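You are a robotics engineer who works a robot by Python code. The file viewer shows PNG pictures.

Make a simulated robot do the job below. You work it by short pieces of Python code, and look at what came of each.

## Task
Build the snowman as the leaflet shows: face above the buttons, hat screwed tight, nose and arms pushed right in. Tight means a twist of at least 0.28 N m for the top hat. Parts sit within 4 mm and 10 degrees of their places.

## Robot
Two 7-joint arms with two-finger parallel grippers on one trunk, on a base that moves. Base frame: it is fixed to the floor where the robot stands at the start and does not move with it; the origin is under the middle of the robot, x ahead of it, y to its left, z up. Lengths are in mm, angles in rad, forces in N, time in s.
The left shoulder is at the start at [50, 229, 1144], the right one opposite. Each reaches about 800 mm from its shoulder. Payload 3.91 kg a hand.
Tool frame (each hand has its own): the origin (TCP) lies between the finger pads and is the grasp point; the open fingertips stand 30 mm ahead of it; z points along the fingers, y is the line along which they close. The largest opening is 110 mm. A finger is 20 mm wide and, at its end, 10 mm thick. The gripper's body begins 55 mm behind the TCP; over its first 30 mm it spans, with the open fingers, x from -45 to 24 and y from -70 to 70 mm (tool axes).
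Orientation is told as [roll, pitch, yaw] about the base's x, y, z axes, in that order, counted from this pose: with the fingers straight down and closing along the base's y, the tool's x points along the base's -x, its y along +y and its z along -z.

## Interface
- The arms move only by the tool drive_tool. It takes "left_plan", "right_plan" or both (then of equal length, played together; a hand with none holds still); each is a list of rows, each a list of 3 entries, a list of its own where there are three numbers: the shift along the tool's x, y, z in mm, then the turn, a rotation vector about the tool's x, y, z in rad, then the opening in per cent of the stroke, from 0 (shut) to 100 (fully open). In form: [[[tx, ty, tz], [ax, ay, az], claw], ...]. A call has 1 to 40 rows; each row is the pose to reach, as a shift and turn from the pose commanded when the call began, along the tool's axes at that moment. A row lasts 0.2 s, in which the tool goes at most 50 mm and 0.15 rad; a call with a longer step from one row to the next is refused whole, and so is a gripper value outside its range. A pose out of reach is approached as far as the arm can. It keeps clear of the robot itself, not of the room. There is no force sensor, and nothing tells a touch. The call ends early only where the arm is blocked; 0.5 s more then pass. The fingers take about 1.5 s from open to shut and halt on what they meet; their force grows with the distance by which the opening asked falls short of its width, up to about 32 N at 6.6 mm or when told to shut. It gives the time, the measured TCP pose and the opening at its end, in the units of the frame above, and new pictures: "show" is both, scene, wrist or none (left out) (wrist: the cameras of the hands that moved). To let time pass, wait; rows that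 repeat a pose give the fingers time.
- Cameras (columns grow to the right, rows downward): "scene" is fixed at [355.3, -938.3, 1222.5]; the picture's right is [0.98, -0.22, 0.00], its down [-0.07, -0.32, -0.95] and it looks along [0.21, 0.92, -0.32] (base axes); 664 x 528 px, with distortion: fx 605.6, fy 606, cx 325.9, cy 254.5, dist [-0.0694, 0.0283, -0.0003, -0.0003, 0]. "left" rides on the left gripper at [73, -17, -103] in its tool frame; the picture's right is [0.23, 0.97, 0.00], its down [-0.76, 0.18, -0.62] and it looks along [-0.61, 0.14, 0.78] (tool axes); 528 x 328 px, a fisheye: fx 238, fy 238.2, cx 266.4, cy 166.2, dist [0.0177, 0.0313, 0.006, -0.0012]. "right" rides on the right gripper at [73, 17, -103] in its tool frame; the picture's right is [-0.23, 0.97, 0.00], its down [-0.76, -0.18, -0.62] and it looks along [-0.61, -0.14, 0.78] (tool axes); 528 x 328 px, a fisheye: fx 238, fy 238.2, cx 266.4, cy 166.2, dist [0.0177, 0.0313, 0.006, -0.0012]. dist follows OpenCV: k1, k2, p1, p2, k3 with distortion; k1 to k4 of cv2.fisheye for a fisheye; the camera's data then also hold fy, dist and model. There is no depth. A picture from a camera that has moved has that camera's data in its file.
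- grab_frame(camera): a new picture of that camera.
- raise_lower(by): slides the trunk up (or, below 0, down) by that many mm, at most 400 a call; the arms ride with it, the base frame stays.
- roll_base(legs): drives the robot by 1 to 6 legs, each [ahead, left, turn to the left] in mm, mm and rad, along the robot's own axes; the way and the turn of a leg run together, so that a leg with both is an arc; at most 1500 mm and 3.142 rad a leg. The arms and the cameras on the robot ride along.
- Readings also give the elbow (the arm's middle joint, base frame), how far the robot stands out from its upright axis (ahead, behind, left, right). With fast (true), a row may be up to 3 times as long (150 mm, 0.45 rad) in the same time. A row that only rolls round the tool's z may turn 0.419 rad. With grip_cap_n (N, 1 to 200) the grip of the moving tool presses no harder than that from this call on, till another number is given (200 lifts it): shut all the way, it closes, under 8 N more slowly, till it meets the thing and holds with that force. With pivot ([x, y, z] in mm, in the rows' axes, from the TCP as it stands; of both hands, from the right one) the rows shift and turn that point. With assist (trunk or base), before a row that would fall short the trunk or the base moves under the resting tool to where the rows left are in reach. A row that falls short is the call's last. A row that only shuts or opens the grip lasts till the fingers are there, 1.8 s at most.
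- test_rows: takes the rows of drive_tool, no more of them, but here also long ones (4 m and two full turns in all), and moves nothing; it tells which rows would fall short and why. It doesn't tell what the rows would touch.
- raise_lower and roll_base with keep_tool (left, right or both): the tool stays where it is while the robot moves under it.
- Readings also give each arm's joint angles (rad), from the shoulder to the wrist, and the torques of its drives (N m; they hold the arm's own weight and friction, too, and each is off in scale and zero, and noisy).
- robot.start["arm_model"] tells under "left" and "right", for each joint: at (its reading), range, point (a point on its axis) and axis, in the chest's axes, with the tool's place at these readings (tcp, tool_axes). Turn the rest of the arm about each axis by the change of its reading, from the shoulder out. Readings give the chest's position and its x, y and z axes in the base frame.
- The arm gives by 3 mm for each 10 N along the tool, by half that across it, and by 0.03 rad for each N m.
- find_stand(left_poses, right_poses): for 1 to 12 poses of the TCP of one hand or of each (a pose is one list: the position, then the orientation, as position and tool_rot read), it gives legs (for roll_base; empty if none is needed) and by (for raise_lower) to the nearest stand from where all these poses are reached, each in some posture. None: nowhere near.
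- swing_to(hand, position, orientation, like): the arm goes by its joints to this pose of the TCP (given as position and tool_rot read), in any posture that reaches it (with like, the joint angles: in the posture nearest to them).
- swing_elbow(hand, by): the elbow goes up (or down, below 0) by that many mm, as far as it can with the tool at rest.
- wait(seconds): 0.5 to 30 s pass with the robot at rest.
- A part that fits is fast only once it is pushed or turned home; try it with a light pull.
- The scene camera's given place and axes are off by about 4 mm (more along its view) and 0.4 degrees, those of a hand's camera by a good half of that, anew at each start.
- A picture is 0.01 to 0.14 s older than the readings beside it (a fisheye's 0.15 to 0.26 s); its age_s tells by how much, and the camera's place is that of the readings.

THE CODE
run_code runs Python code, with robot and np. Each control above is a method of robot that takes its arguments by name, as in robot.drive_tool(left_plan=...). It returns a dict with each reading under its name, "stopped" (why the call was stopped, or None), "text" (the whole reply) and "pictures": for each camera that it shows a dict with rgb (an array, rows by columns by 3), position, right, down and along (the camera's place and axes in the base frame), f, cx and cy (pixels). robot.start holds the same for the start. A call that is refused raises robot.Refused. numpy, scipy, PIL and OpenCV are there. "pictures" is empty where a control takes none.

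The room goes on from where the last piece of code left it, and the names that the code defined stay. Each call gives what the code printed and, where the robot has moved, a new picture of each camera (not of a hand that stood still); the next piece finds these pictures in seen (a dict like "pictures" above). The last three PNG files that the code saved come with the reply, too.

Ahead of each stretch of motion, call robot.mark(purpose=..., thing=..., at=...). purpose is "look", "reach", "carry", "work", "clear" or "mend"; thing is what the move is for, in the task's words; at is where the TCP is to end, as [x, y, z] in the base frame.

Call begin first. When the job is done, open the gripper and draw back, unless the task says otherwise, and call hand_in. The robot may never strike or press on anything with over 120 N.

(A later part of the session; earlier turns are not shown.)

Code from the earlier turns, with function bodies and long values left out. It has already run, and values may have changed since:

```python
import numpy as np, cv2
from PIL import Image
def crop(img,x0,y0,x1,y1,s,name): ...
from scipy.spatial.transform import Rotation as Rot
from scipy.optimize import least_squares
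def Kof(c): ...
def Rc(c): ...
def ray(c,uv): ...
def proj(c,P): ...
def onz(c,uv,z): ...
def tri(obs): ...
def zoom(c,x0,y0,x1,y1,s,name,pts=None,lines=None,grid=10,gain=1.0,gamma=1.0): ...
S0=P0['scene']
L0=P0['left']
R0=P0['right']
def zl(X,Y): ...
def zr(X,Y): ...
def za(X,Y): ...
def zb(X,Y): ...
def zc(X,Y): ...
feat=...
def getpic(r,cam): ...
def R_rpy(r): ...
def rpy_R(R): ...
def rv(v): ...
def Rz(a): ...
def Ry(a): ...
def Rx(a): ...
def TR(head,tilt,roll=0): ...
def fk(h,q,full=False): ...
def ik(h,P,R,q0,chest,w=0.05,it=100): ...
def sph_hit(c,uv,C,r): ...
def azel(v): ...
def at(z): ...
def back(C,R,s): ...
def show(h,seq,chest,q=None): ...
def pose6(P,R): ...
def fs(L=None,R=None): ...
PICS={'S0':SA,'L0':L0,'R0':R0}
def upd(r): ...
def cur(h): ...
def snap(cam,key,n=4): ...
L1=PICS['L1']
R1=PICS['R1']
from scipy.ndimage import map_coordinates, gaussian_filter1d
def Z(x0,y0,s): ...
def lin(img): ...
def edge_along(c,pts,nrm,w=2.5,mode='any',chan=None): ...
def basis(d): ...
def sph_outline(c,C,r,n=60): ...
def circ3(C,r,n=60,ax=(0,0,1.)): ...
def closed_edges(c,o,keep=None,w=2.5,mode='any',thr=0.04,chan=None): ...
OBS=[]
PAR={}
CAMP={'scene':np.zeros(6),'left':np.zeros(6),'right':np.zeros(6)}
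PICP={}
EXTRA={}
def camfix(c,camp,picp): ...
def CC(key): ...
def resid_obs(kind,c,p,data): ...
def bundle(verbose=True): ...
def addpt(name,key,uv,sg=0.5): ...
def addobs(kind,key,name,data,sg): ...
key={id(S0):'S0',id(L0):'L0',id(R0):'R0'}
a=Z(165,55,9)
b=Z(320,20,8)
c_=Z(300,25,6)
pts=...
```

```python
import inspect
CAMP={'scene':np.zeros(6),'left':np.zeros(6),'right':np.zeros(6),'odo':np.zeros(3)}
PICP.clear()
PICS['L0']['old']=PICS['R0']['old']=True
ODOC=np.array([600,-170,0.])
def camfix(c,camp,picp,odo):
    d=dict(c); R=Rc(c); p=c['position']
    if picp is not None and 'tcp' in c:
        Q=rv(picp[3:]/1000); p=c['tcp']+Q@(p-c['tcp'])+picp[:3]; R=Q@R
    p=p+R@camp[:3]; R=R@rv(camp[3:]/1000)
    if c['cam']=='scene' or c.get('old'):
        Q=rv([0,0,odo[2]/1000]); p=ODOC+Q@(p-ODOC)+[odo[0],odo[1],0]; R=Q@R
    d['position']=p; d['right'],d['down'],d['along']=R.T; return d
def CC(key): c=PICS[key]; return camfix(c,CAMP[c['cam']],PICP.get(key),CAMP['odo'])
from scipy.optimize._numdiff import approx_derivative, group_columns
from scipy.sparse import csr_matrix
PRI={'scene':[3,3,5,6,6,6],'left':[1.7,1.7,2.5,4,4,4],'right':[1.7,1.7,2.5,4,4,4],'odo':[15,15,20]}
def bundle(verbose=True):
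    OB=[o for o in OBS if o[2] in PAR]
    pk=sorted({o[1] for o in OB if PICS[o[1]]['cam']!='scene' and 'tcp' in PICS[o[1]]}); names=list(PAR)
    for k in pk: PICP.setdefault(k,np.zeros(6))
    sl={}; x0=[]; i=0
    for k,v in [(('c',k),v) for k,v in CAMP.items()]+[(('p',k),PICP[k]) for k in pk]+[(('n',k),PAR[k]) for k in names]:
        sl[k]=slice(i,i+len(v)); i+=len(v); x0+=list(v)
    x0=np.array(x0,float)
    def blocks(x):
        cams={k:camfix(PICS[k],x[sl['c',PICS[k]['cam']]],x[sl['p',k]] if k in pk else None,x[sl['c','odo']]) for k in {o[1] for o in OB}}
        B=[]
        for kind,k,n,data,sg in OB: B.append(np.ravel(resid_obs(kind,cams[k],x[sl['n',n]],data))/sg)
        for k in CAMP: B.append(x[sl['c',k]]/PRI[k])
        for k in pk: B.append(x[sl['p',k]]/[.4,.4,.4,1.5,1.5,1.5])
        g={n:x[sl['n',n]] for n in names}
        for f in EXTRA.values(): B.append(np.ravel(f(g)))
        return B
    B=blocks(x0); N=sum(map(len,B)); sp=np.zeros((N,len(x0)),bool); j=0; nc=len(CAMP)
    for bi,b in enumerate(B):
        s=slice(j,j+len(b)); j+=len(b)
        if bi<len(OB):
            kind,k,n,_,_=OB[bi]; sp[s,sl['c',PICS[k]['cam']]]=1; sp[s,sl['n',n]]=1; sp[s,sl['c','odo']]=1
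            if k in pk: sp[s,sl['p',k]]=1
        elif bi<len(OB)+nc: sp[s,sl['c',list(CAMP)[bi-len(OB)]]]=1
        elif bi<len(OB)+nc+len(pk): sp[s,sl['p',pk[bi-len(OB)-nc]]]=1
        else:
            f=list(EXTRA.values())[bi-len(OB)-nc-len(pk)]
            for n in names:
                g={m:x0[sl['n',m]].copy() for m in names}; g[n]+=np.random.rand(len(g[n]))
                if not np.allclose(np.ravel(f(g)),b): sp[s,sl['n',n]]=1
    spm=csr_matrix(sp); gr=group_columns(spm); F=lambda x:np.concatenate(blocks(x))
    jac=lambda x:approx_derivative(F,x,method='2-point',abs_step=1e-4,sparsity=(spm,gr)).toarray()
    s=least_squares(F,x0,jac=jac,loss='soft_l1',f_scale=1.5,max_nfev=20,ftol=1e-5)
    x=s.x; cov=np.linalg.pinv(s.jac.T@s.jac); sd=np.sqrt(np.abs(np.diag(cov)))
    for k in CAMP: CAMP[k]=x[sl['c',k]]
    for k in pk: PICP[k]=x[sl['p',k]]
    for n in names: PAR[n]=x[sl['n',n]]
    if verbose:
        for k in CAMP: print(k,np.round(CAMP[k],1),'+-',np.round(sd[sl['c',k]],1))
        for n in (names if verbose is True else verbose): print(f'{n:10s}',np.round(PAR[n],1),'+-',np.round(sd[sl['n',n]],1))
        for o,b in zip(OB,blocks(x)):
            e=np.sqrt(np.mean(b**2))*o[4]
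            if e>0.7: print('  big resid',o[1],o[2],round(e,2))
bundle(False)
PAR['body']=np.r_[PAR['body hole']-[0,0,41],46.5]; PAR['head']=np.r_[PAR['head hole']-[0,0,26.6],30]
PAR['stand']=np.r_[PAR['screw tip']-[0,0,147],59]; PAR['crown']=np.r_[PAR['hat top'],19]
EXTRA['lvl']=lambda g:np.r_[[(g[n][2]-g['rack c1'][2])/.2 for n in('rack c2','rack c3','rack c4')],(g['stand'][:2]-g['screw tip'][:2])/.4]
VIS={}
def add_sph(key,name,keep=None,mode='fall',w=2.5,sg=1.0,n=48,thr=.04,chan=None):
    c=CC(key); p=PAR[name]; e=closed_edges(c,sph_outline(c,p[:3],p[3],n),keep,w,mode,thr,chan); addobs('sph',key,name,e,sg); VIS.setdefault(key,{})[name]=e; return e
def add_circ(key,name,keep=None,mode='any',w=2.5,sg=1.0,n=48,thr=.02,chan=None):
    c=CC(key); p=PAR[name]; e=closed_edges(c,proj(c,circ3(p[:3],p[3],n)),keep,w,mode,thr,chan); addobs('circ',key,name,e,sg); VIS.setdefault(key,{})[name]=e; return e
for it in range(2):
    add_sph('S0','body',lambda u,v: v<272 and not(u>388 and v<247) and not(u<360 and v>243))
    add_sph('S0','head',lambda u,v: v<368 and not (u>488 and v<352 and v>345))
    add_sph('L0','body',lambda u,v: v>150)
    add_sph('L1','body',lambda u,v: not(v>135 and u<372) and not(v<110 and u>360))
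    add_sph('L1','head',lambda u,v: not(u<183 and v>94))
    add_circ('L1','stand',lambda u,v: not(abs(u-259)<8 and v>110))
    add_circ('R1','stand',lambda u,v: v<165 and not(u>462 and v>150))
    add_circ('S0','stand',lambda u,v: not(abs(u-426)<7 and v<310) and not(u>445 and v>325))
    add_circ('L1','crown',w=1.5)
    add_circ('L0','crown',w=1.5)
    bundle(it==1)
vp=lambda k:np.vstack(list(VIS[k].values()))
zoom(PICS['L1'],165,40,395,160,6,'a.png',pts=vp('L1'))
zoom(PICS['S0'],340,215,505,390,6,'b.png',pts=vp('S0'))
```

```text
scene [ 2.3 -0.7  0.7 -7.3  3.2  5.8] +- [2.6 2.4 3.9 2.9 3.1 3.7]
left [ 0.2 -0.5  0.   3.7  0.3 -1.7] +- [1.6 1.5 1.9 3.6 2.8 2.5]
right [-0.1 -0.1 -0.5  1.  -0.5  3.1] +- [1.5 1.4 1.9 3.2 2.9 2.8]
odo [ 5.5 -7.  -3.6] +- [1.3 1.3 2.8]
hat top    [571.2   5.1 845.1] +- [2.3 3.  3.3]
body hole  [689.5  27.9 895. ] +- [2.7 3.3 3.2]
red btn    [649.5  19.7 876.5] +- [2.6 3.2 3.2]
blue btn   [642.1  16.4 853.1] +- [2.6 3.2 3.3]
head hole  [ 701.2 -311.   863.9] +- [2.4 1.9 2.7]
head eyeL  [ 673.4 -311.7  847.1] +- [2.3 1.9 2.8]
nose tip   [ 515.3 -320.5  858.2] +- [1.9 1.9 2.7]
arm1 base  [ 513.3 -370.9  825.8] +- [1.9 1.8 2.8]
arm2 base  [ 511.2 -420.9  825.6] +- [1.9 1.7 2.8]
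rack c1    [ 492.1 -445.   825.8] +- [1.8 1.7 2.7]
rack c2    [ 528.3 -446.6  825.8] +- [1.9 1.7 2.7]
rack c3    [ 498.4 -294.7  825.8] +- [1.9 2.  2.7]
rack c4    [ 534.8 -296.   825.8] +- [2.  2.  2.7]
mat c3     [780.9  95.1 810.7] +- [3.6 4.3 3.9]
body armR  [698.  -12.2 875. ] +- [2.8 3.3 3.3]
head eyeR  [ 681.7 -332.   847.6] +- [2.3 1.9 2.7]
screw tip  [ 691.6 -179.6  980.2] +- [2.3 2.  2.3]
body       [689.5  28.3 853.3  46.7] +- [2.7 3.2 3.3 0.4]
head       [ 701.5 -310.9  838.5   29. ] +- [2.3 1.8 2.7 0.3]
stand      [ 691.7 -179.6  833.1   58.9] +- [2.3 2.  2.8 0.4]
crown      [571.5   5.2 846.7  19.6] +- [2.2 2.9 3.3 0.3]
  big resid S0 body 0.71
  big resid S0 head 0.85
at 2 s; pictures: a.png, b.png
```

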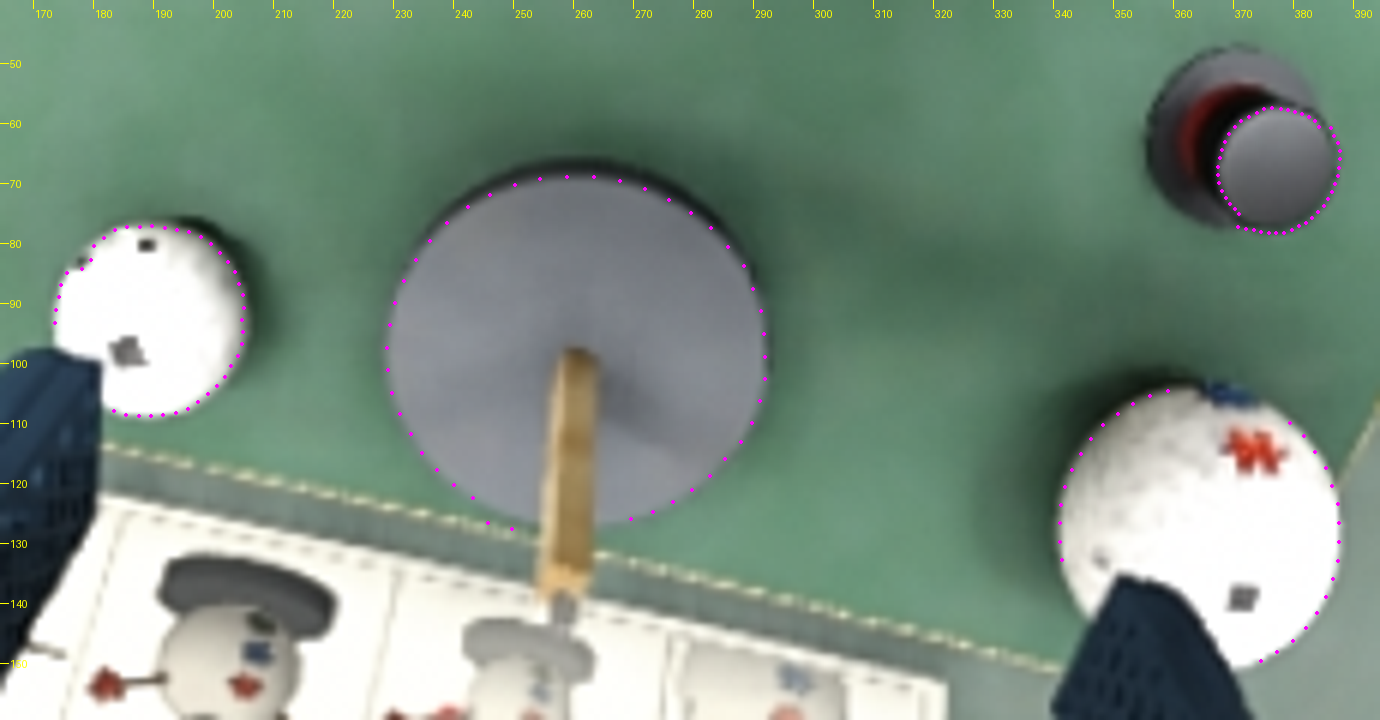

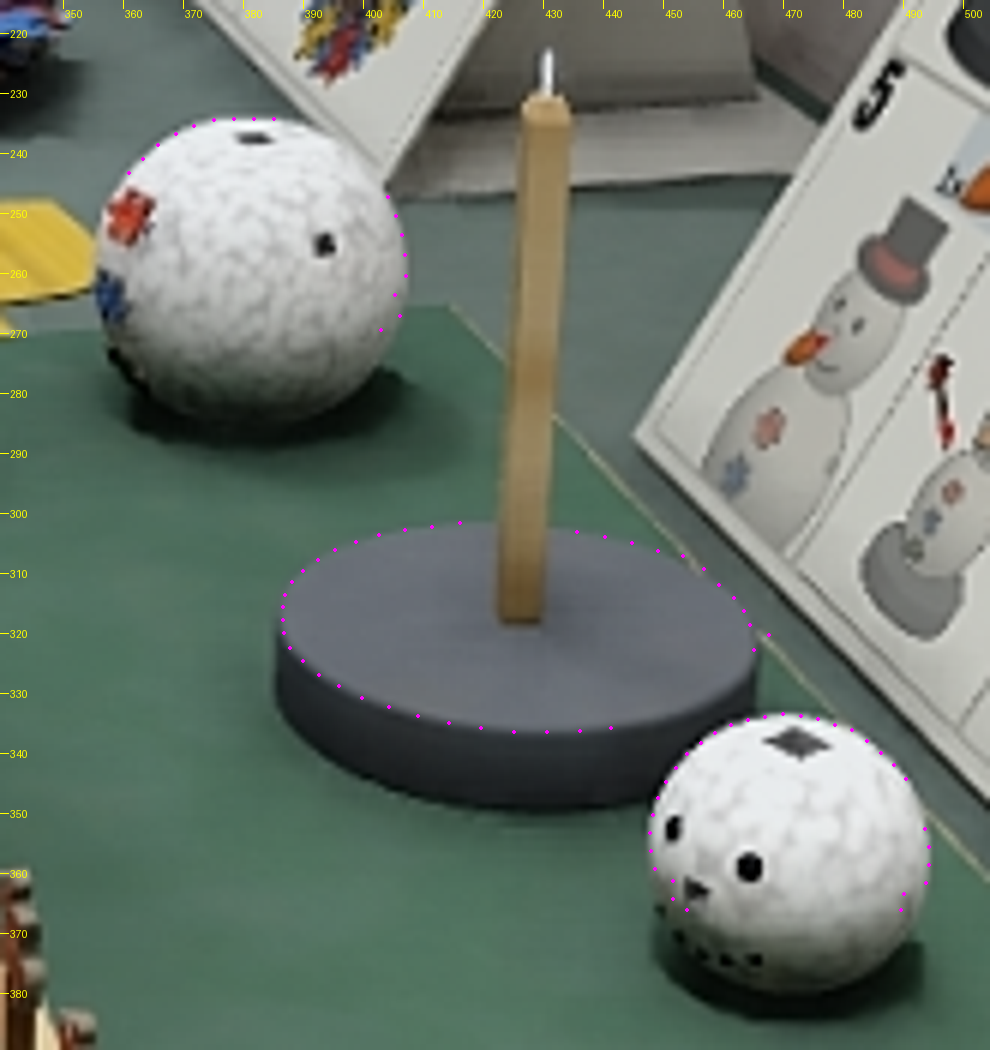

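```python
# nominal camera mounts in tool frame
def nomcam(h):
    s=-1 if h=='left' else 1
    ks=[k for k in PICS if PICS[k]['cam']==h and 'tcp' in PICS[k]]
    p=np.mean([PICS[k]['R'].T@(PICS[k]['position']-PICS[k]['tcp']) for k in ks],0)
    R=Rot.from_matrix([PICS[k]['R'].T@Rc(PICS[k]) for k in ks]).mean().as_matrix()
    return p,R
for h in('left','right'): print(nomcam(h))
def toolcam(key,Rm=None,pm=None):
    c=dict(PICS[key]); h=c['cam']; p,R=nomcam(h); p=np.array([73,-17 if h=='left' else 17,-103.])
    c['position']=p; c['right'],c['down'],c['along']=R.T; c.pop('tcp',None); c.pop('old',None); return c
def finger_lines(g):
    L=[]
    for s in(-1,1):
        y=s*g/2
        L.append(np.array([[10,y,z] for z in np.linspace(-40,30,10)]+[[x,y,30] for x in np.linspace(10,-10,4)]+[[-10,y,z] for z in np.linspace(30,-40,10)]))
        L.append(np.array([[10,y,30],[10,y+s*10,30],[10,y+s*10,10]]))
    return L
ims=[]
for k in('L1','R1'):
    c=camfix(toolcam(k),CAMP[PICS[k]['cam']],None,None)
    ls=[proj(c,l) for l in finger_lines(110.2)]
    ims.append([zoom(c,120,85,200,195,6,None,lines=ls,gamma=.7),zoom(c,330,85,410,195,6,None,lines=ls,gamma=.7)])
def hcat(ims,name):
    W=sum(i.width for i in ims); H=max(i.height for i in ims); o=Image.new('RGB',(W,H)); x=0
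    for i in ims: o.paste(i,(x,0)); x+=i.width
    o.save(name)
hcat(ims[0],'a.png'); hcat(ims[1],'b.png')
```

```text
(array([  72.287,  -15.616, -104.78 ]), array([[ 0.227, -0.762, -0.607],
       [ 0.974,  0.177,  0.142],
       [-0.   , -0.623,  0.782]]))
(array([  73.118,   17.377, -101.732]), array([[-0.228, -0.761, -0.607],
       [ 0.974, -0.179, -0.142],
       [-0.001, -0.624,  0.782]]))
at 2 s; pictures: a.png, b.png
```

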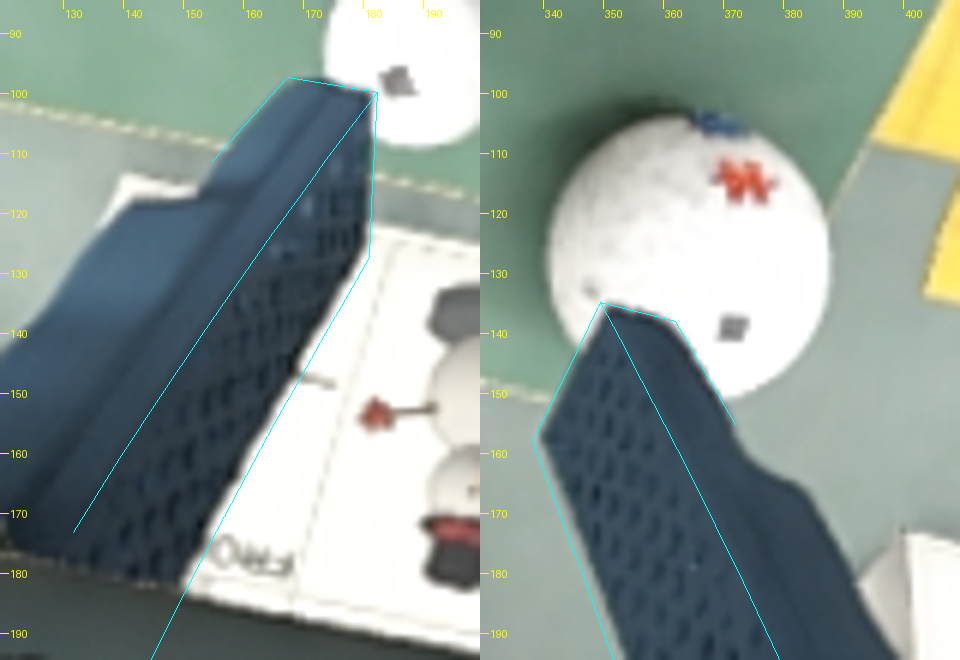

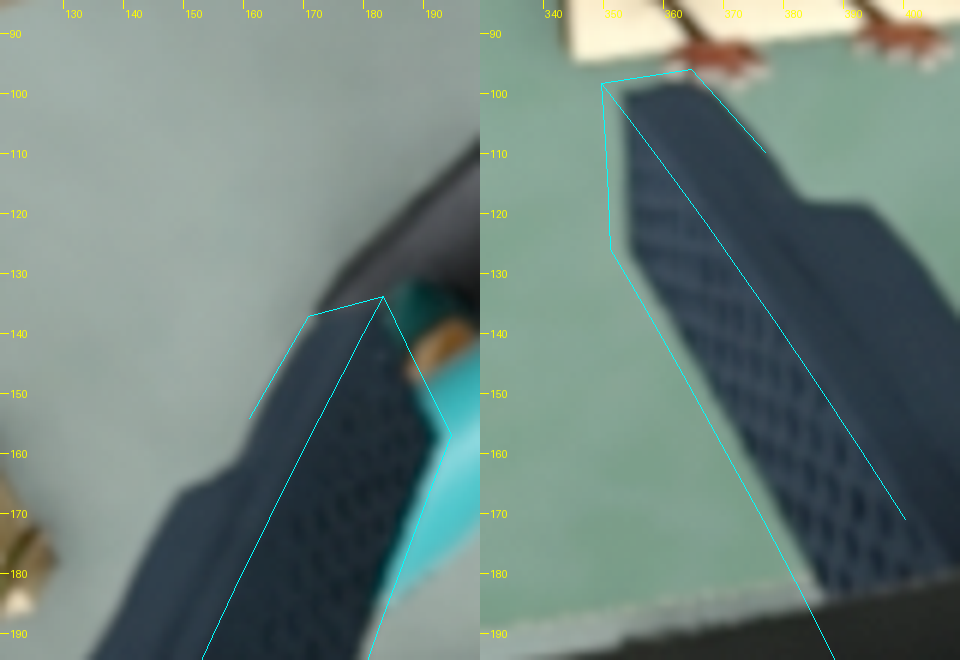

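```python
def NOM(h):
    s=-1 if h=='left' else 1; az=np.radians(13.15)*s; el=np.arcsin(0.6235)
    p=np.array([75*np.cos(az),75*np.sin(az),-103.])
    al=np.array([-np.cos(az)*np.sin(el),-np.sin(az)*np.sin(el),np.cos(el)]); ri=np.array([-np.sin(az),np.cos(az),0]); dn=np.cross(al,ri)
    return p,np.array([ri,dn,al]).T
print(NOM('left'),NOM('right'))
def toolpic(key,gap):
    c=dict(PICS[key]); p,R=NOM(c['cam']); c['position']=p; c['right'],c['down'],c['along']=R.T; c.pop('tcp',None); c.pop('old',None); c['gap']=gap
    PICS['T'+key]=c; return 'T'+key
PAR['finger']=np.array([0,30,-10,-10,10.])
EXTRA['finger']=lambda g:(g['finger']-[0,30,-10,-10,10.])/[.5,.5,.5,.8,.5]
def fsegs(p,gap,s):
    y=s*(gap/2+p[0])
    return {'tip':(np.array([7,y,p[1]]),np.array([-7,y,p[1]])),'far':(np.array([p[2],y,26]),np.array([p[3],y,-15])),'side':(np.array([p[4],y+s*2,p[1]]),np.array([p[4],y+s*7,p[1]]))}
def line_res(c,A,B,uv):
    n=np.cross(A-c['position'],B-c['position']); n/=np.linalg.norm(n); return ray(c,uv)@n*c['f']
def k_finger(c,p,data):
    return np.concatenate([line_res(c,*fsegs(p,c['gap'],s)[n],e) for s,n,e in data])
def seg_edges(c,A,B,n=8,w=2.5,mode='any',thr=.03,chan=None):
    t=np.linspace(0,1,n)[:,None]; q=proj(c,A+(B-A)*t); tg=proj(c,A+(B-A)*(t+1e-3))-q; nr=np.c_[tg[:,1],-tg[:,0]]; nr/=np.linalg.norm(nr,axis=1)[:,None]
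    e=edge_along(c,q,nr,w,mode,chan); return e[e[:,2]>thr][:,:2]
def add_fingers(tk,which,w=2.5):
    c=CC(tk); data=[]
    for s,n in which:
        e=seg_edges(c,*fsegs(PAR['finger'],c['gap'],s)[n],n={'tip':5,'far':8,'side':3}[n],w=w)
        if len(e): data.append((s,n,e))
    addobs(k_finger,tk,'finger',data,0.8); VIS[tk]={'f':np.vstack([d[2] for d in data])}
ALLF=[(s,n) for s in(-1,1) for n in('tip','far','side')]
for k in('L0','L1','R0','R1'): toolpic(k,110.2)
for it,w in enumerate((4.5,2)):
    add_fingers('TL0',[(1,'tip'),(1,'side'),(-1,'tip'),(-1,'side')],w); add_fingers('TL1',ALLF,w)
    add_fingers('TR0',[(1,'far'),(-1,'far')],w); add_fingers('TR1',[(1,'tip'),(1,'far'),(-1,'side')],w)
    bundle(['finger','body','head','stand','screw tip','crown'] if it else False)
ims=[]
for k in('TL1','TR1','TR0'):
    c=CC(k); ls=[proj(c,l) for l in finger_lines(110.2)]
    hcat([zoom(c,120,85,200,195,6,None,lines=ls,pts=vp(k),gamma=.7),zoom(c,330,85,410,195,6,None,lines=ls,pts=vp(k),gamma=.7)],k+'.png')
```

```text
(array([  73.033,  -17.063, -103.   ]), array([[ 0.228, -0.761, -0.607],
       [ 0.974,  0.178,  0.142],
       [ 0.   , -0.624,  0.782]])) (array([  73.033,   17.063, -103.   ]), array([[-0.228, -0.761, -0.607],
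       [ 0.974, -0.178, -0.142],
       [ 0.   , -0.624,  0.782]]))
scene [ 4.3 -0.3  1.1 -8.1  2.3  4.7] +- [2.6 2.2 3.  2.7 2.9 3.6]
left [-0.2 -0.3  1.   4.2  0.8 -2.5] +- [0.4 0.6 1.2 3.2 2.5 1.5]
right [-0.6  0.7  0.9 -0.3  0.1 -0.8] +- [0.4 0.7 1.3 2.9 2.4 2.1]
odo [ 5.1 -7.1 -3. ] +- [1.1 1.1 2.6]
finger     [  0.4  30.   -9.8 -10.   10. ] +- [0.4 0.5 0.4 0.4 0.4]
body       [690.1  28.4 852.   46.7] +- [1.8 2.  2.6 0.4]
head       [ 702.5 -311.2  837.6   29. ] +- [1.6 0.9 2.  0.3]
stand      [ 692.5 -179.8  832.    58.9] +- [1.5 0.9 2.1 0.3]
screw tip  [ 692.5 -179.8  979.3] +- [1.5 0.9 1.9]
crown      [571.9   5.  845.5  19.6] +- [1.4 1.7 2.7 0.2]
  big resid S0 body 0.73
  big resid S0 head 0.86
  big resid TR1 finger 0.85
at 2 s; pictures: TL1.png, TR1.png, TR0.png
```

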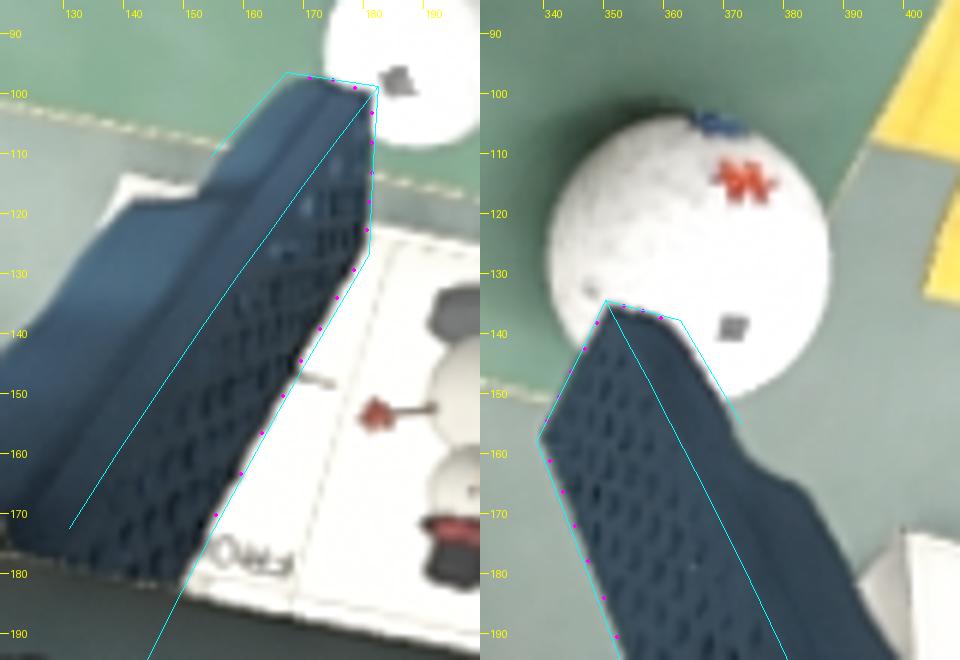

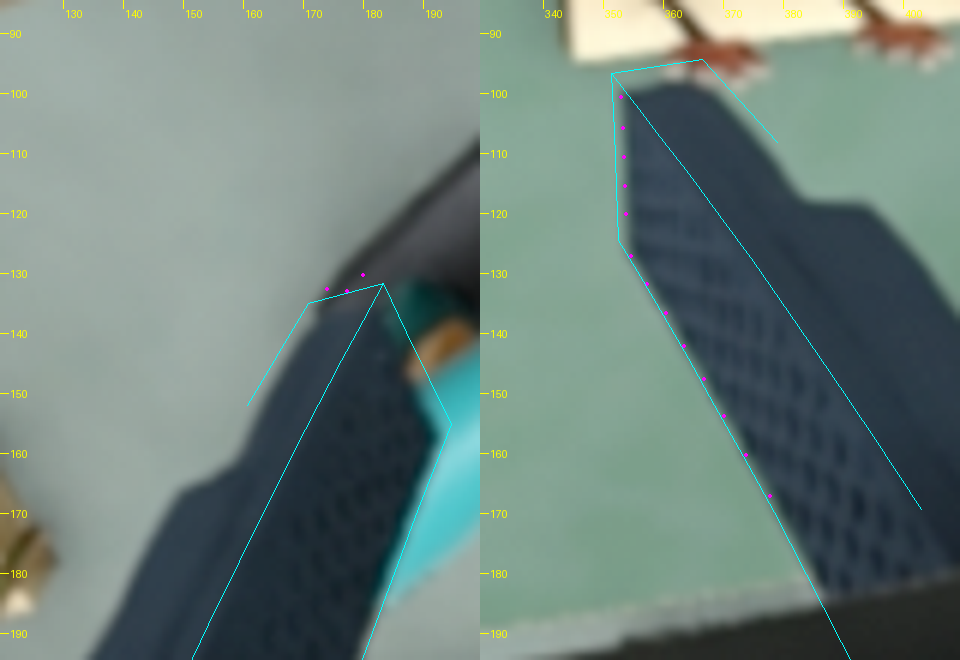

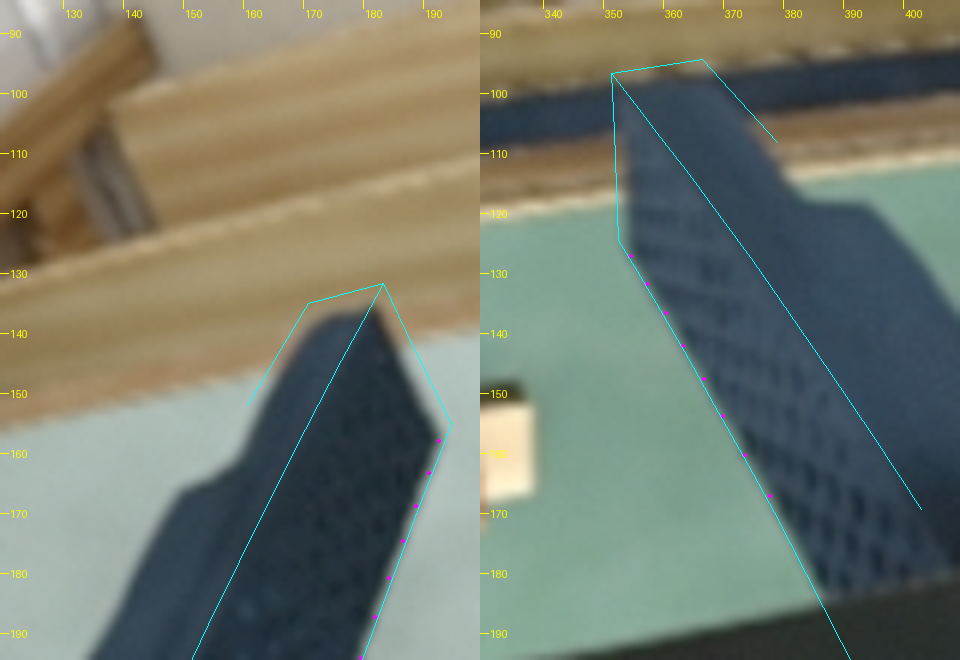

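```python
for it,w in enumerate((4.5,2)):
    add_fingers('TR0',[(1,'far'),(-1,'far'),(-1,'tip'),(-1,'side')],w); add_fingers('TR1',[(1,'tip'),(1,'far')],w)
    bundle(['finger','body','head','stand','screw tip','crown'] if it else False)
CLAW={'left':100.,'right':100.}
def ease(n,a=0.3,b=0.3):
    t=(np.arange(n)+.5)/n; v=np.minimum(1,np.minimum((t+.04)/a if a else 9,(1-t+.04)/b if b else 9)); s=np.cumsum(v); return s/s[-1]
def curve(P0,R0,way,claw0,rnd=0.35,N=600):
    "dense path through waypoints (P,R,claw) with rounded corners"
    Ps=[np.array(P0,float)]+[np.array(w[0],float) for w in way]; Rs=[R0]+[w[1] for w in way]; Cs=[claw0]
    for w in way: Cs.append(w[2] if len(w)>2 and w[2] is not None else Cs[-1])
    D=[Rot.from_matrix(Rs[i+1]@Rs[i].T).as_rotvec() for i in range(len(way))]
    Ls=np.array([max(np.linalg.norm(Ps[i+1]-Ps[i])/50,np.linalg.norm(D[i])/.15,1e-3) for i in range(len(way))]); K=np.r_[0,np.cumsum(Ls)]
    h=[0]+[rnd*min(Ls[i],Ls[i+1]) for i in range(len(way)-1)]+[0]
    def ramp(x,hh): return np.maximum(x,0) if hh<1e-9 else np.where(x<=-hh,0,np.where(x>=hh,x,(x+hh)**2/(4*hh)))
    def f(s):
        P=Ps[0].copy(); R=Rs[0]; c=Cs[0]
        for i in range(len(way)):
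            u=float(ramp(s-K[i],h[i])-ramp(s-K[i+1],h[i+1]))/Ls[i]
            P=P+u*(Ps[i+1]-Ps[i]); R=rv(D[i]*u)@R; c+=u*(Cs[i+1]-Cs[i])
        return P,R,c
    return f,K[-1]
def mkrows(h,way,n=None,speed=0.8,start=None,rnd=.35,a=.25,b=.35):
    P0,R0=start if start is not None else cur(h)
    f,L=curve(P0,R0,way,CLAW[h],rnd)
    if n is None:
        n=max(2,int(np.ceil(L/speed)))
        while n<40 and np.diff(np.r_[0,ease(n,a,b)]).max()*L>speed: n+=1
    rows=[]
    for s in ease(n,a,b):
        P,R,c=f(s*L)
        rows.append([[float(x) for x in R0.T@(P-P0)],[float(x) for x in Rot.from_matrix(R0.T@R).as_rotvec()],float(np.clip(c,0,100))])
    return rows
def brief(r,hs):
    print('t',r['t'],'stopped',r['stopped'],'chest',r['chest position'])
    for h in hs: print(h,r[h+'_position'],r[h+'_tool_rot'],'gap',r[h+'_finger_gap'],'\n  q',r[h+'_joint angles'],'tq',r[h+'_joint torques'],'elbow',r[h+'_elbow'])
LOG=[]
def drive(left=None,right=None,quiet=False,**kw):
    a={}
    if left is not None: a['left_plan']=left; CLAW['left']=left[-1][2]
    if right is not None: a['right_plan']=right; CLAW['right']=right[-1][2]
    r=upd(robot.drive_tool(**a,**kw)); LOG.append({k:v for k,v in r.items() if k!='pictures'})
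    if not quiet or r['stopped']: brief(r,[h for h in('left','right') if h+'_plan' in a])
    return r
def test(left=None,right=None,**kw):
    a={}
    if left is not None: a['left_plan']=left
    if right is not None: a['right_plan']=right
    r=robot.test_rows(**a,**kw); print(r['text']); return r
RB=TR(-30,50); Ppre=back(PAR['body'][:3],RB,90)
rows=mkrows('left',[(Ppre,RB,100)])
print(len(rows),Ppre); r=test(left=rows); print(r.keys())
```

```text
scene [ 2.6 -0.2 -0.2 -7.9  4.4  5.8] +- [2.4 2.2 3.  2.7 2.8 3.6]
left [-0.3 -0.1  0.4  3.3  1.2 -1.5] +- [0.4 0.6 1.3 3.1 2.5 1.5]
right [-0.6 -0.9  2.  -0.2  0.9  3.5] +- [0.4 0.6 1.3 2.8 2.3 1.8]
odo [ 5.1 -6.8 -2.1] +- [1.1 1.1 2.5]
finger     [ 0.5 29.9 -9.7 -9.8  9.6] +- [0.5 0.5 0.4 0.4 0.4]
body       [690.9  29.3 851.6  46.9] +- [1.8 2.  2.7 0.4]
head       [ 702.8 -311.2  837.3   29. ] +- [1.6 0.9 2.1 0.3]
stand      [ 693.  -179.6  831.7   59. ] +- [1.6 0.9 2.2 0.3]
screw tip  [ 692.9 -179.6  979.1] +- [1.6 0.9 1.9]
crown      [572.3   5.8 845.3  19.7] +- [1.4 1.7 2.8 0.2]
  big resid R1 screw tip 0.7
  big resid S0 body 0.73
  big resid S0 head 0.85
12 [631.165  63.744 909.493]
every row is in reach
dict_keys(['stopped', 'text', 'every row is in reach', 'pictures'])
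at 2 s; pictures: scene
```

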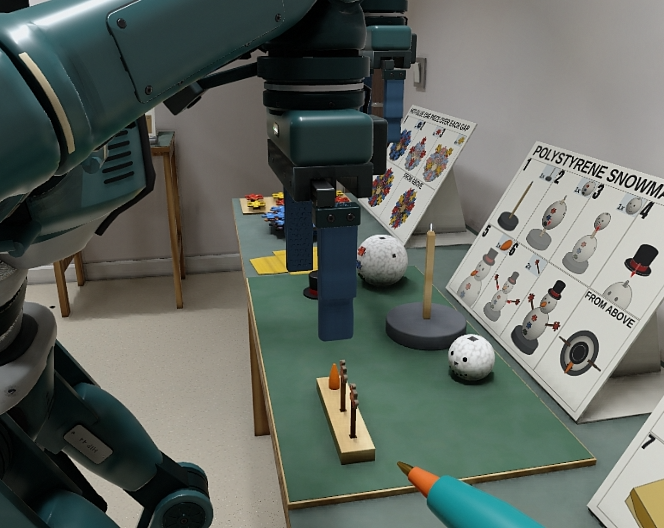

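```python
def longrows(h,way):
    P0,R0=cur(h); return [[[float(x) for x in R0.T@(np.array(w[0])-P0)],[float(x) for x in Rot.from_matrix(R0.T@w[1]).as_rotvec()],100.] for w in way]
SX=np.r_[PAR['stand'][:2],0]
RB2=TR(-51.5,50)
r=test(left=longrows('left',[(Ppre,RB),(back(PAR['body'][:3],RB,15),RB),(back(PAR['body'][:3]+[0,0,100],RB,15),RB),(back(at(1035),RB2,15),RB2),(back(at(873),RB2,15),RB2),(back(at(873),RB2,100),RB2)]))
if r.get('every row is in reach') is not None or 'every row' in r['text']:
    robot.mark(purpose='reach',thing='snowman body',at=[float(x) for x in back(PAR['body'][:3],RB,15)])
    drive(left=rows)
    snap('left','L2'); snap('scene','S2')
    c=CC('L2'); print(c['R'].T@(PICS['L2']['position']-c['tcp']))
    zoom(c,60,40,420,220,4,'a.png',lines=[sph_outline(c,PAR['body'][:3],PAR['body'][3])],grid=20)
```

```text
every row is in reach
t 5.5 stopped None chest [148.7, -172.4, 1143.9]
left [631.3, 62.9, 910.5] [-0.007, -0.875, -0.522] gap 110.2 
  q [1.693, 1.236, -2.108, 2.11, -2.466, 0.449, -2.236] tq [9.74, -1.34, 6.13, 0.18, -0.21, -0.43, -0.19] elbow [317.9, 341.0, 1148.4]
[  72.537  -16.733 -104.371]
at 6 s; pictures: scene, left, a.png
```

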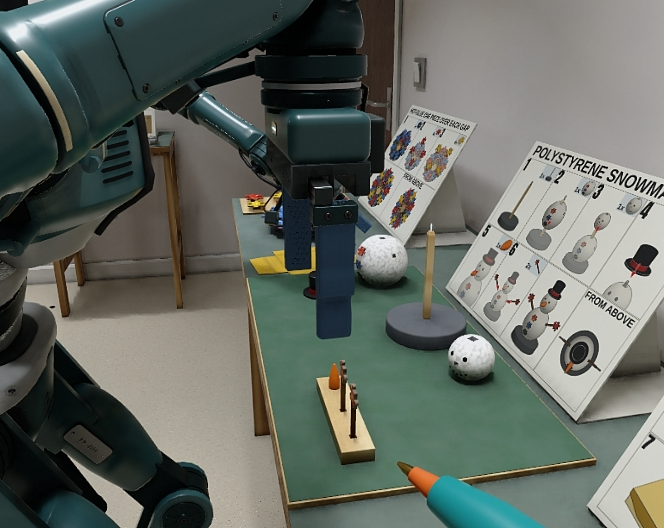

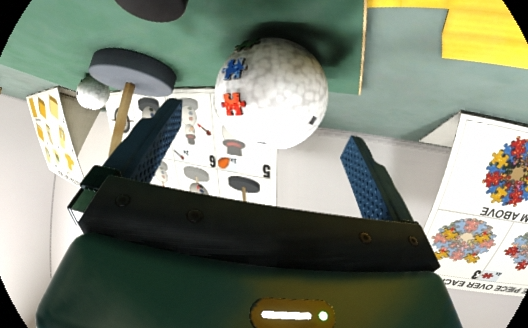

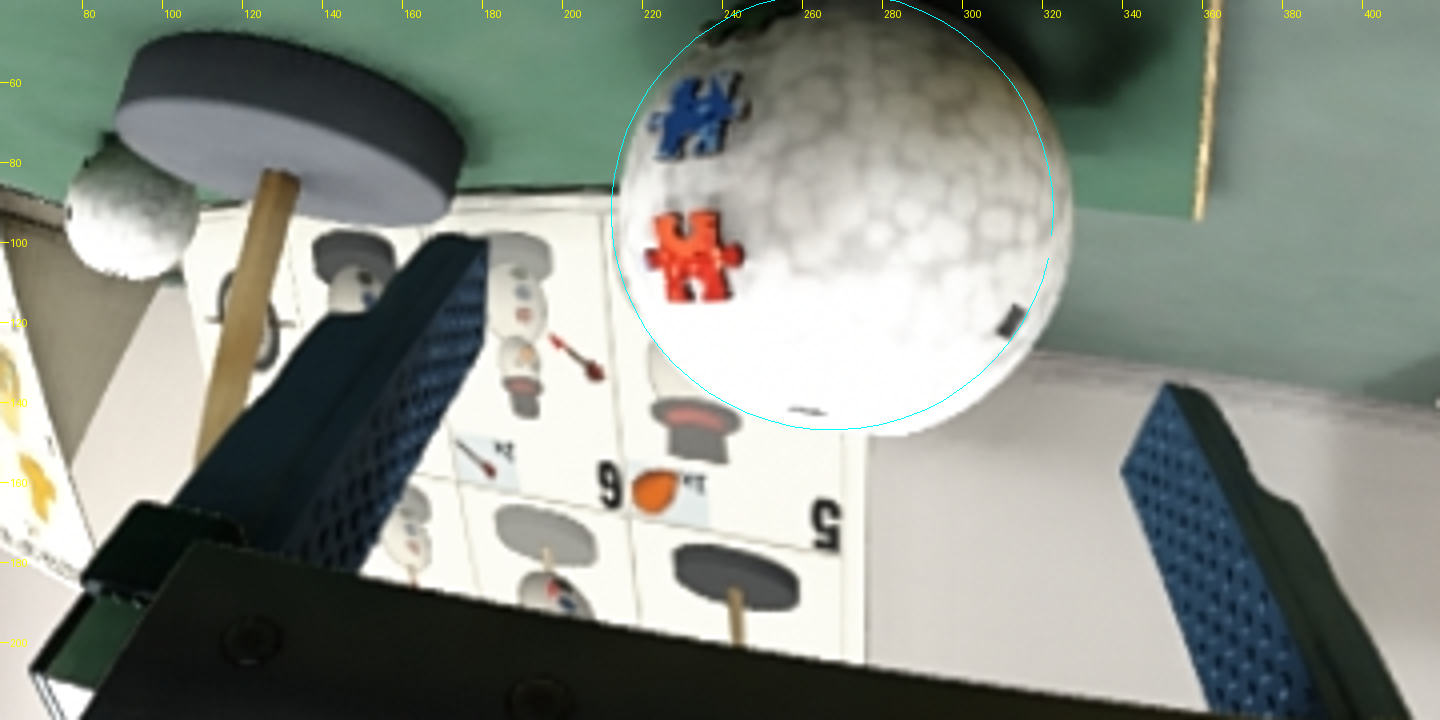

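```python
z=Z(60,40,4)
for n,uv in {'red btn':z(694,257),'blue btn':z(698,115),'body hole':z(807,411),'body armL':z(1012,321)}.items(): addpt(n,'L2',uv,0.7)
toolpic('L2',110.2); add_fingers('TL2',[(1,'tip'),(1,'far'),(1,'side'),(-1,'far')],2)
bundle(False)
for w in(4,2):
    add_sph('L2','body',lambda u,v: (52<v<86 and u>300) or (88<v<126 and u>300) or (v>128 and u>279) or (66<v<85 and u<240),w=w,n=90,mode='any')
    add_circ('L2','stand',lambda u,v: v<80 and u<160 and not(u<112 and v>76) or (u>160 and v<92),w=w)
    add_sph('L2','head',lambda u,v: v>92 and u<104,mode='any',w=2,n=24)
    bundle(['finger','body','head','stand','screw tip','crown','red btn','blue btn','body armR','body hole'] if w==2 else False)
c=CC('L2'); Cb=PAR['body'][:3]
for n in('red btn','blue btn','body armR','body hole'): print(n,azel(PAR[n]-Cb),np.linalg.norm(PAR[n]-Cb))
print('armL',azel(sph_hit(c,z(1012,321),Cb,PAR['body'][3])-Cb))
zoom(c,60,20,340,160,5,'a.png',lines=[sph_outline(c,Cb,PAR['body'][3])],pts=vp('L2'),grid=20)
zoom(c,100,70,145,160,12,'b.png')
```

```text
scene [ 4.3  1.7 -3.4 -4.9  3.   4.3] +- [2.3 2.2 2.5 2.2 2.5 3.5]
left [-1.2 -0.6 -0.8 -0.1  6.7 -1.3] +- [0.4 0.5 1.  2.2 2.2 1.3]
right [-0.9 -0.8  0.8 -0.3  2.5  3.9] +- [0.3 0.6 1.  2.6 1.9 1.7]
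odo [ 4.1 -5.3 -2.2] +- [0.9 0.8 2.3]
finger     [ 1.  30.  -9.6 -9.7  9.8] +- [0.4 0.5 0.4 0.4 0.4]
body       [690.9  33.  852.3  47.4] +- [1.1 0.7 0.8 0.2]
head       [ 703.6 -309.   836.9   29.1] +- [0.9 0.8 1.  0.3]
stand      [ 693.4 -177.2  831.8   59.4] +- [0.9 0.7 0.8 0.2]
screw tip  [ 693.3 -177.3  979.6] +- [0.9 0.7 1.2]
crown      [571.8   8.9 845.5  19.8] +- [1.2 0.8 1.5 0.2]
red btn    [650.2  23.2 876. ] +- [1.1 0.8 0.8]
blue btn   [643.7  21.3 851.4] +- [1.1 0.8 0.9]
body armR  [699.5  -8.4 874.2] +- [1.4 1.9 1.7]
body hole  [690.6  31.9 894.7] +- [1.2 0.8 0.9]
  big resid S0 body 0.83
  big resid S0 head 0.84
red btn [-166.512   29.489] 48.1281757745216
blue btn [-166.136   -1.13 ] 48.67971887773645
body armR [-78.33   27.359] 47.593259366879096
body hole [-105.428   88.482] 42.403768145654695
armL [103.899  27.978]
at 6 s; pictures: a.png, b.png
```

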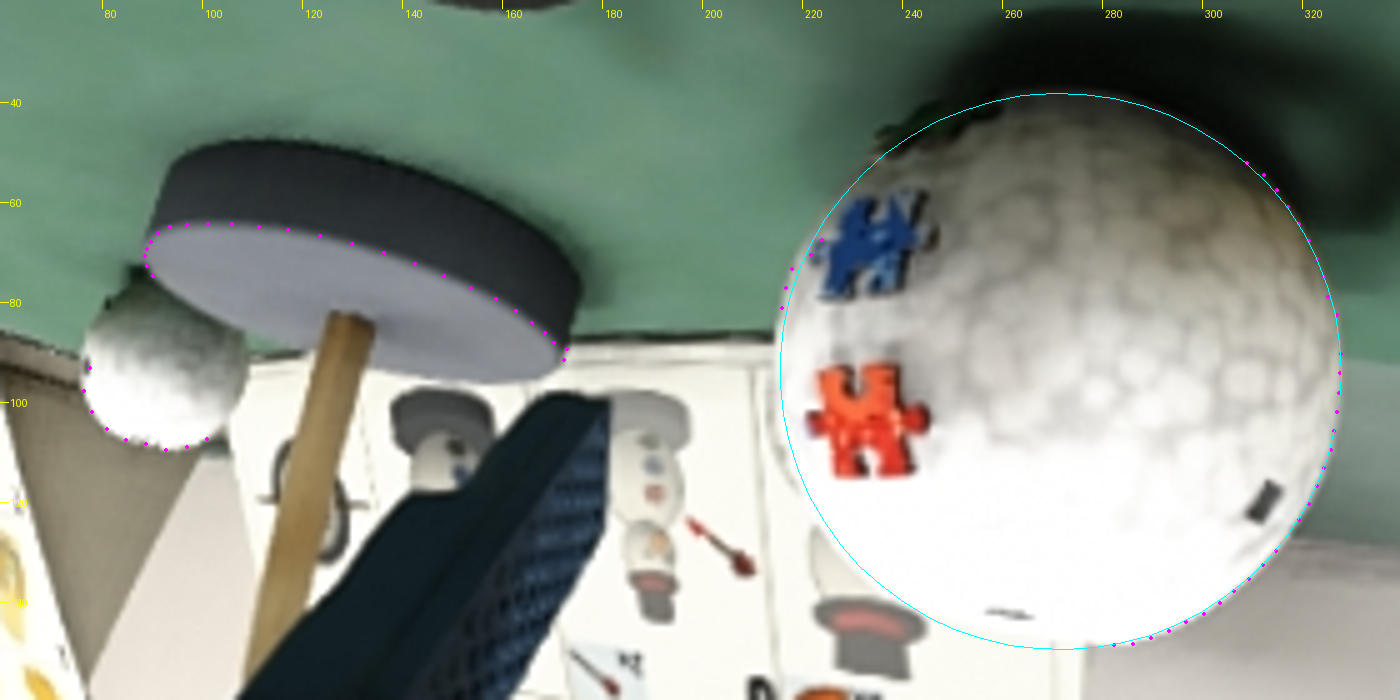

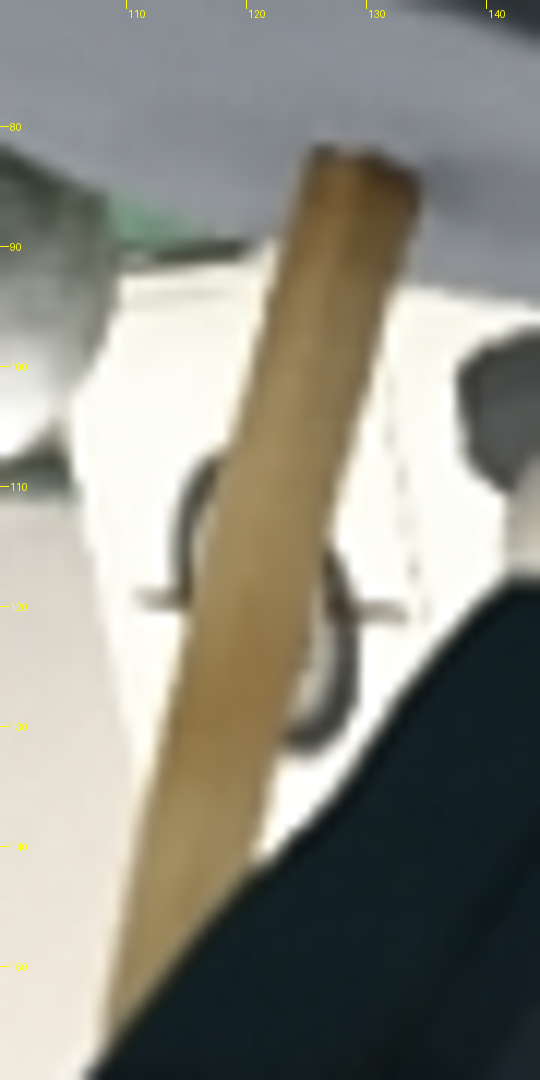

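```python
c=CC('L2')
e1=add_sph('L2','body',lambda u,v: (52<v<86 and u>300) or (88<v<126 and u>300) or (v>128 and u>279) or (62<v<85 and u<240),w=2.5,n=120,mode='fall')
bundle(['body','stand'])
def tcp_est(key):
    "best tool pose at a hand picture: corrected camera pose times the nominal mount"
    c=PICS[key]; d=camfix(c,np.zeros(6),PICP.get(key),np.zeros(3)); p,R=NOM(c['cam']); Rt=Rc(d)@R.T
    return d['position']-Rt@p,Rt
P,R=tcp_est('L2'); print(P,rpy_R(R),cur('left')[0],R.T@(PAR['body'][:3]-P))
Pg=back(PAR['body'][:3],RB,15)
rows=mkrows('left',[(Pg,RB,100)],n=6,start=(P,R))
drive(left=rows)
snap('left','L3'); c=CC('L3'); print(c['R'].T@(PICS['L3']['position']-c['tcp']))
zoom(c,130,40,400,220,5,'a.png',lines=[sph_outline(c,PAR['body'][:3],PAR['body'][3])],grid=20)
```

```text
scene [ 4.5  1.9 -3.3 -4.7  2.6  4.5] +- [2.3 2.2 2.5 2.2 2.5 3.5]
left [-1.2 -0.6 -0.6  0.2  6.7 -1.4] +- [0.4 0.5 1.  2.2 2.2 1.3]
right [-1.  -0.9  1.  -0.3  2.9  3.8] +- [0.3 0.6 1.  2.6 2.  1.7]
odo [ 4.  -5.4 -1.9] +- [0.9 0.8 2.3]
body       [690.3  32.8 852.4  47.5] +- [1.1 0.7 0.8 0.2]
stand      [ 693.3 -177.1  831.8   59.4] +- [0.9 0.7 0.8 0.2]
  big resid S0 body 0.86
  big resid S0 head 0.84
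[630.982  63.2   911.088] [-0.005 -0.874 -0.522] [631.3  62.9 910.5] [ 2.218  3.693 88.689]
t 7.7 stopped None chest [148.6, -172.3, 1143.9]
left [681.5, 39.6, 861.8] [0.002, -0.872, -0.522] gap 110.2 
  q [1.489, 1.025, -2.002, 1.871, -2.616, 0.398, -2.087] tq [10.89, 0.88, 6.88, 0.38, -0.41, -0.35, -0.1] elbow [374.5, 312.1, 1121.1]
[  73.744  -16.465 -103.499]
at 8 s; pictures: scene, left, a.png
```

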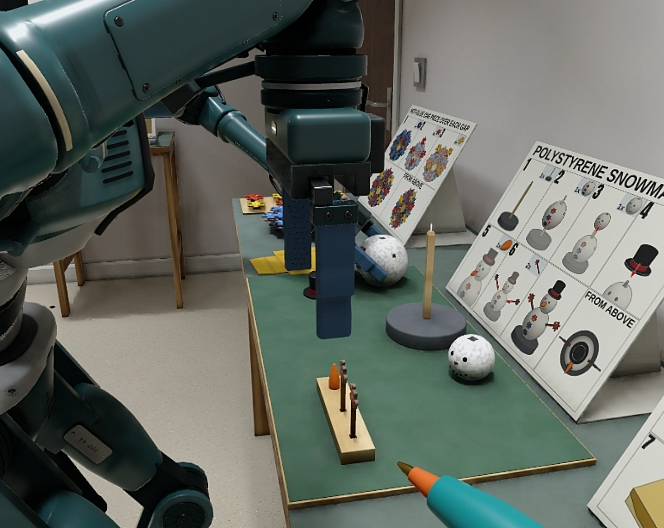

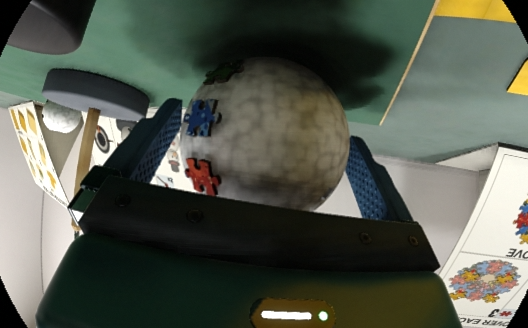

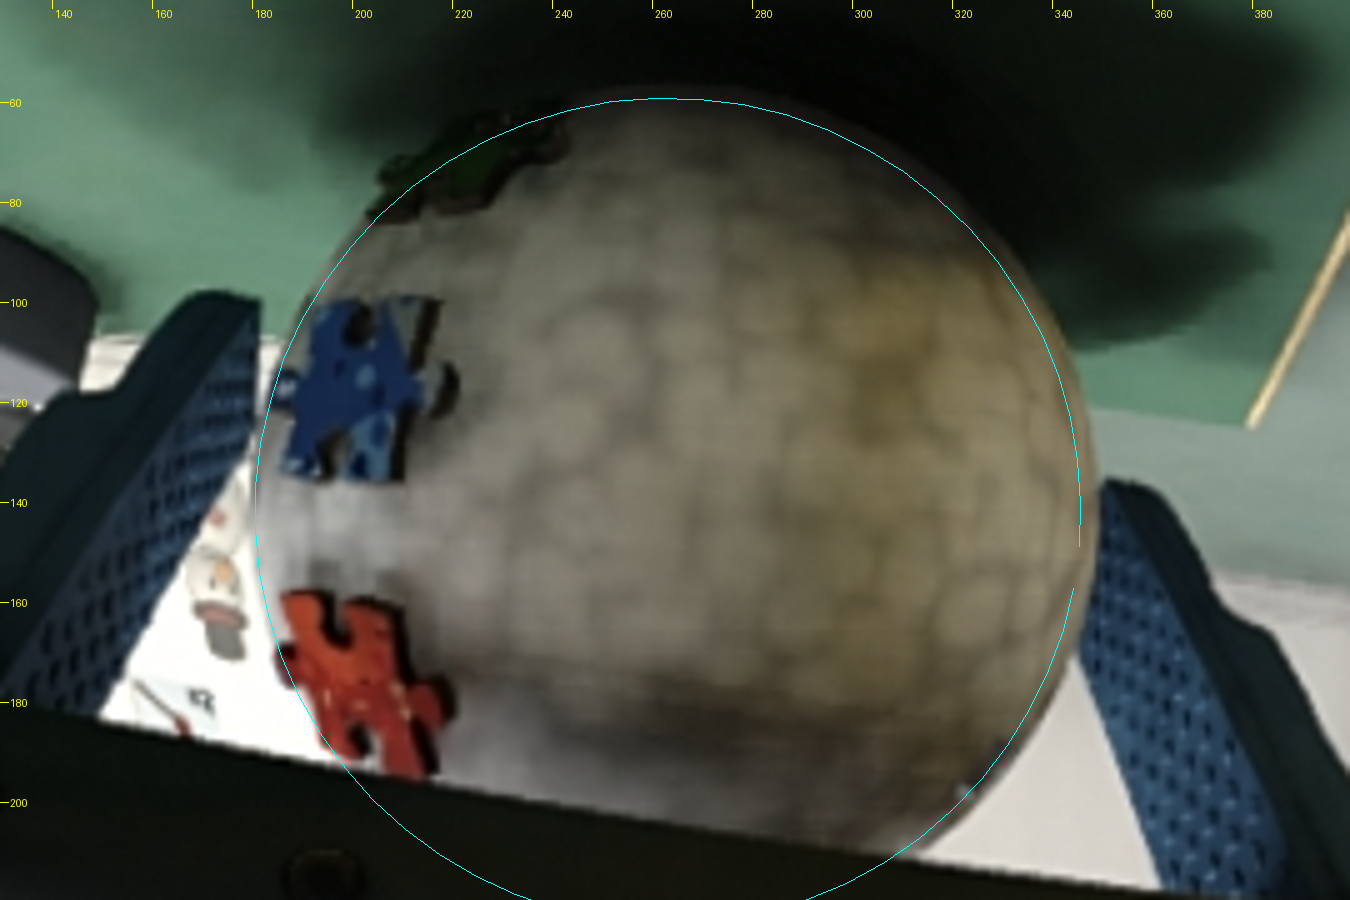

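```python
keepB=lambda u,v: (u>245 and v<132) or (u>300 and 172<v<206) or (u<200 and 135<v<165) or (u<205 and 85<v<98)
for w in(5,2):
    add_sph('L3','body',keepB,w=w,n=120,mode='any',thr=.015,sg=1.2)
    bundle(['finger','body','head','stand','crown'] if w==2 else False)
P,R=tcp_est('L3'); print(P,rpy_R(R),R.T@(PAR['body'][:3]-P))
def fit_sph(c,e,C0,r):
    s=least_squares(lambda x:resid_obs('sph',c,np.r_[x,r],e),C0,loss='soft_l1',f_scale=.5); return s.x,np.sqrt(np.mean(s.fun**2))
toolpic('L3',110.2)
for r_ in(47.5,48,48.5): print(r_,fit_sph(CC('TL3'),VIS['L3']['body'],[0,0,15],r_))
c=CC('L3'); zoom(c,130,40,400,220,5,'a.png',lines=[sph_outline(c,PAR['body'][:3],PAR['body'][3])],pts=vp('L3'),grid=20,gamma=.7)
```

```text
scene [ 5.5  2.8 -3.2 -4.   1.   4.5] +- [2.4 2.3 2.5 2.2 2.6 3.5]
left [-1.5 -0.5 -0.1  2.   8.6 -1.5] +- [0.4 0.5 1.  2.2 2.2 1.3]
right [-1.2 -0.9  1.4  0.5  4.3  3.3] +- [0.3 0.6 1.  2.6 2.  1.7]
odo [ 3.7 -5.2 -1.3] +- [0.9 0.8 2.4]
finger     [ 0.7 30.1 -9.5 -9.6  9.9] +- [0.4 0.5 0.4 0.4 0.4]
body       [689.   33.5 852.3  47.5] +- [1.  0.6 0.6 0.2]
head       [ 703.2 -308.   836.2   29.1] +- [0.9 0.8 1.  0.3]
stand      [ 692.8 -176.2  831.3   59.3] +- [0.9 0.6 0.7 0.2]
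crown      [570.7   9.4 845.4  19.8] +- [1.2 0.8 1.5 0.2]
  big resid S0 body 0.83
  big resid S0 head 0.84
[682.122  39.531 861.701] [ 0.003 -0.873 -0.524] [ 1.455 -1.872 12.895]
47.5 (array([ 1.579, -1.921, 12.514]), np.float64(0.29958069946976723))
48 (array([ 0.826, -1.746, 13.727]), np.float64(0.29958069339068616))
48.5 (array([ 0.073, -1.571, 14.941]), np.float64(0.29958070338334325))
at 8 s; pictures: a.png
```

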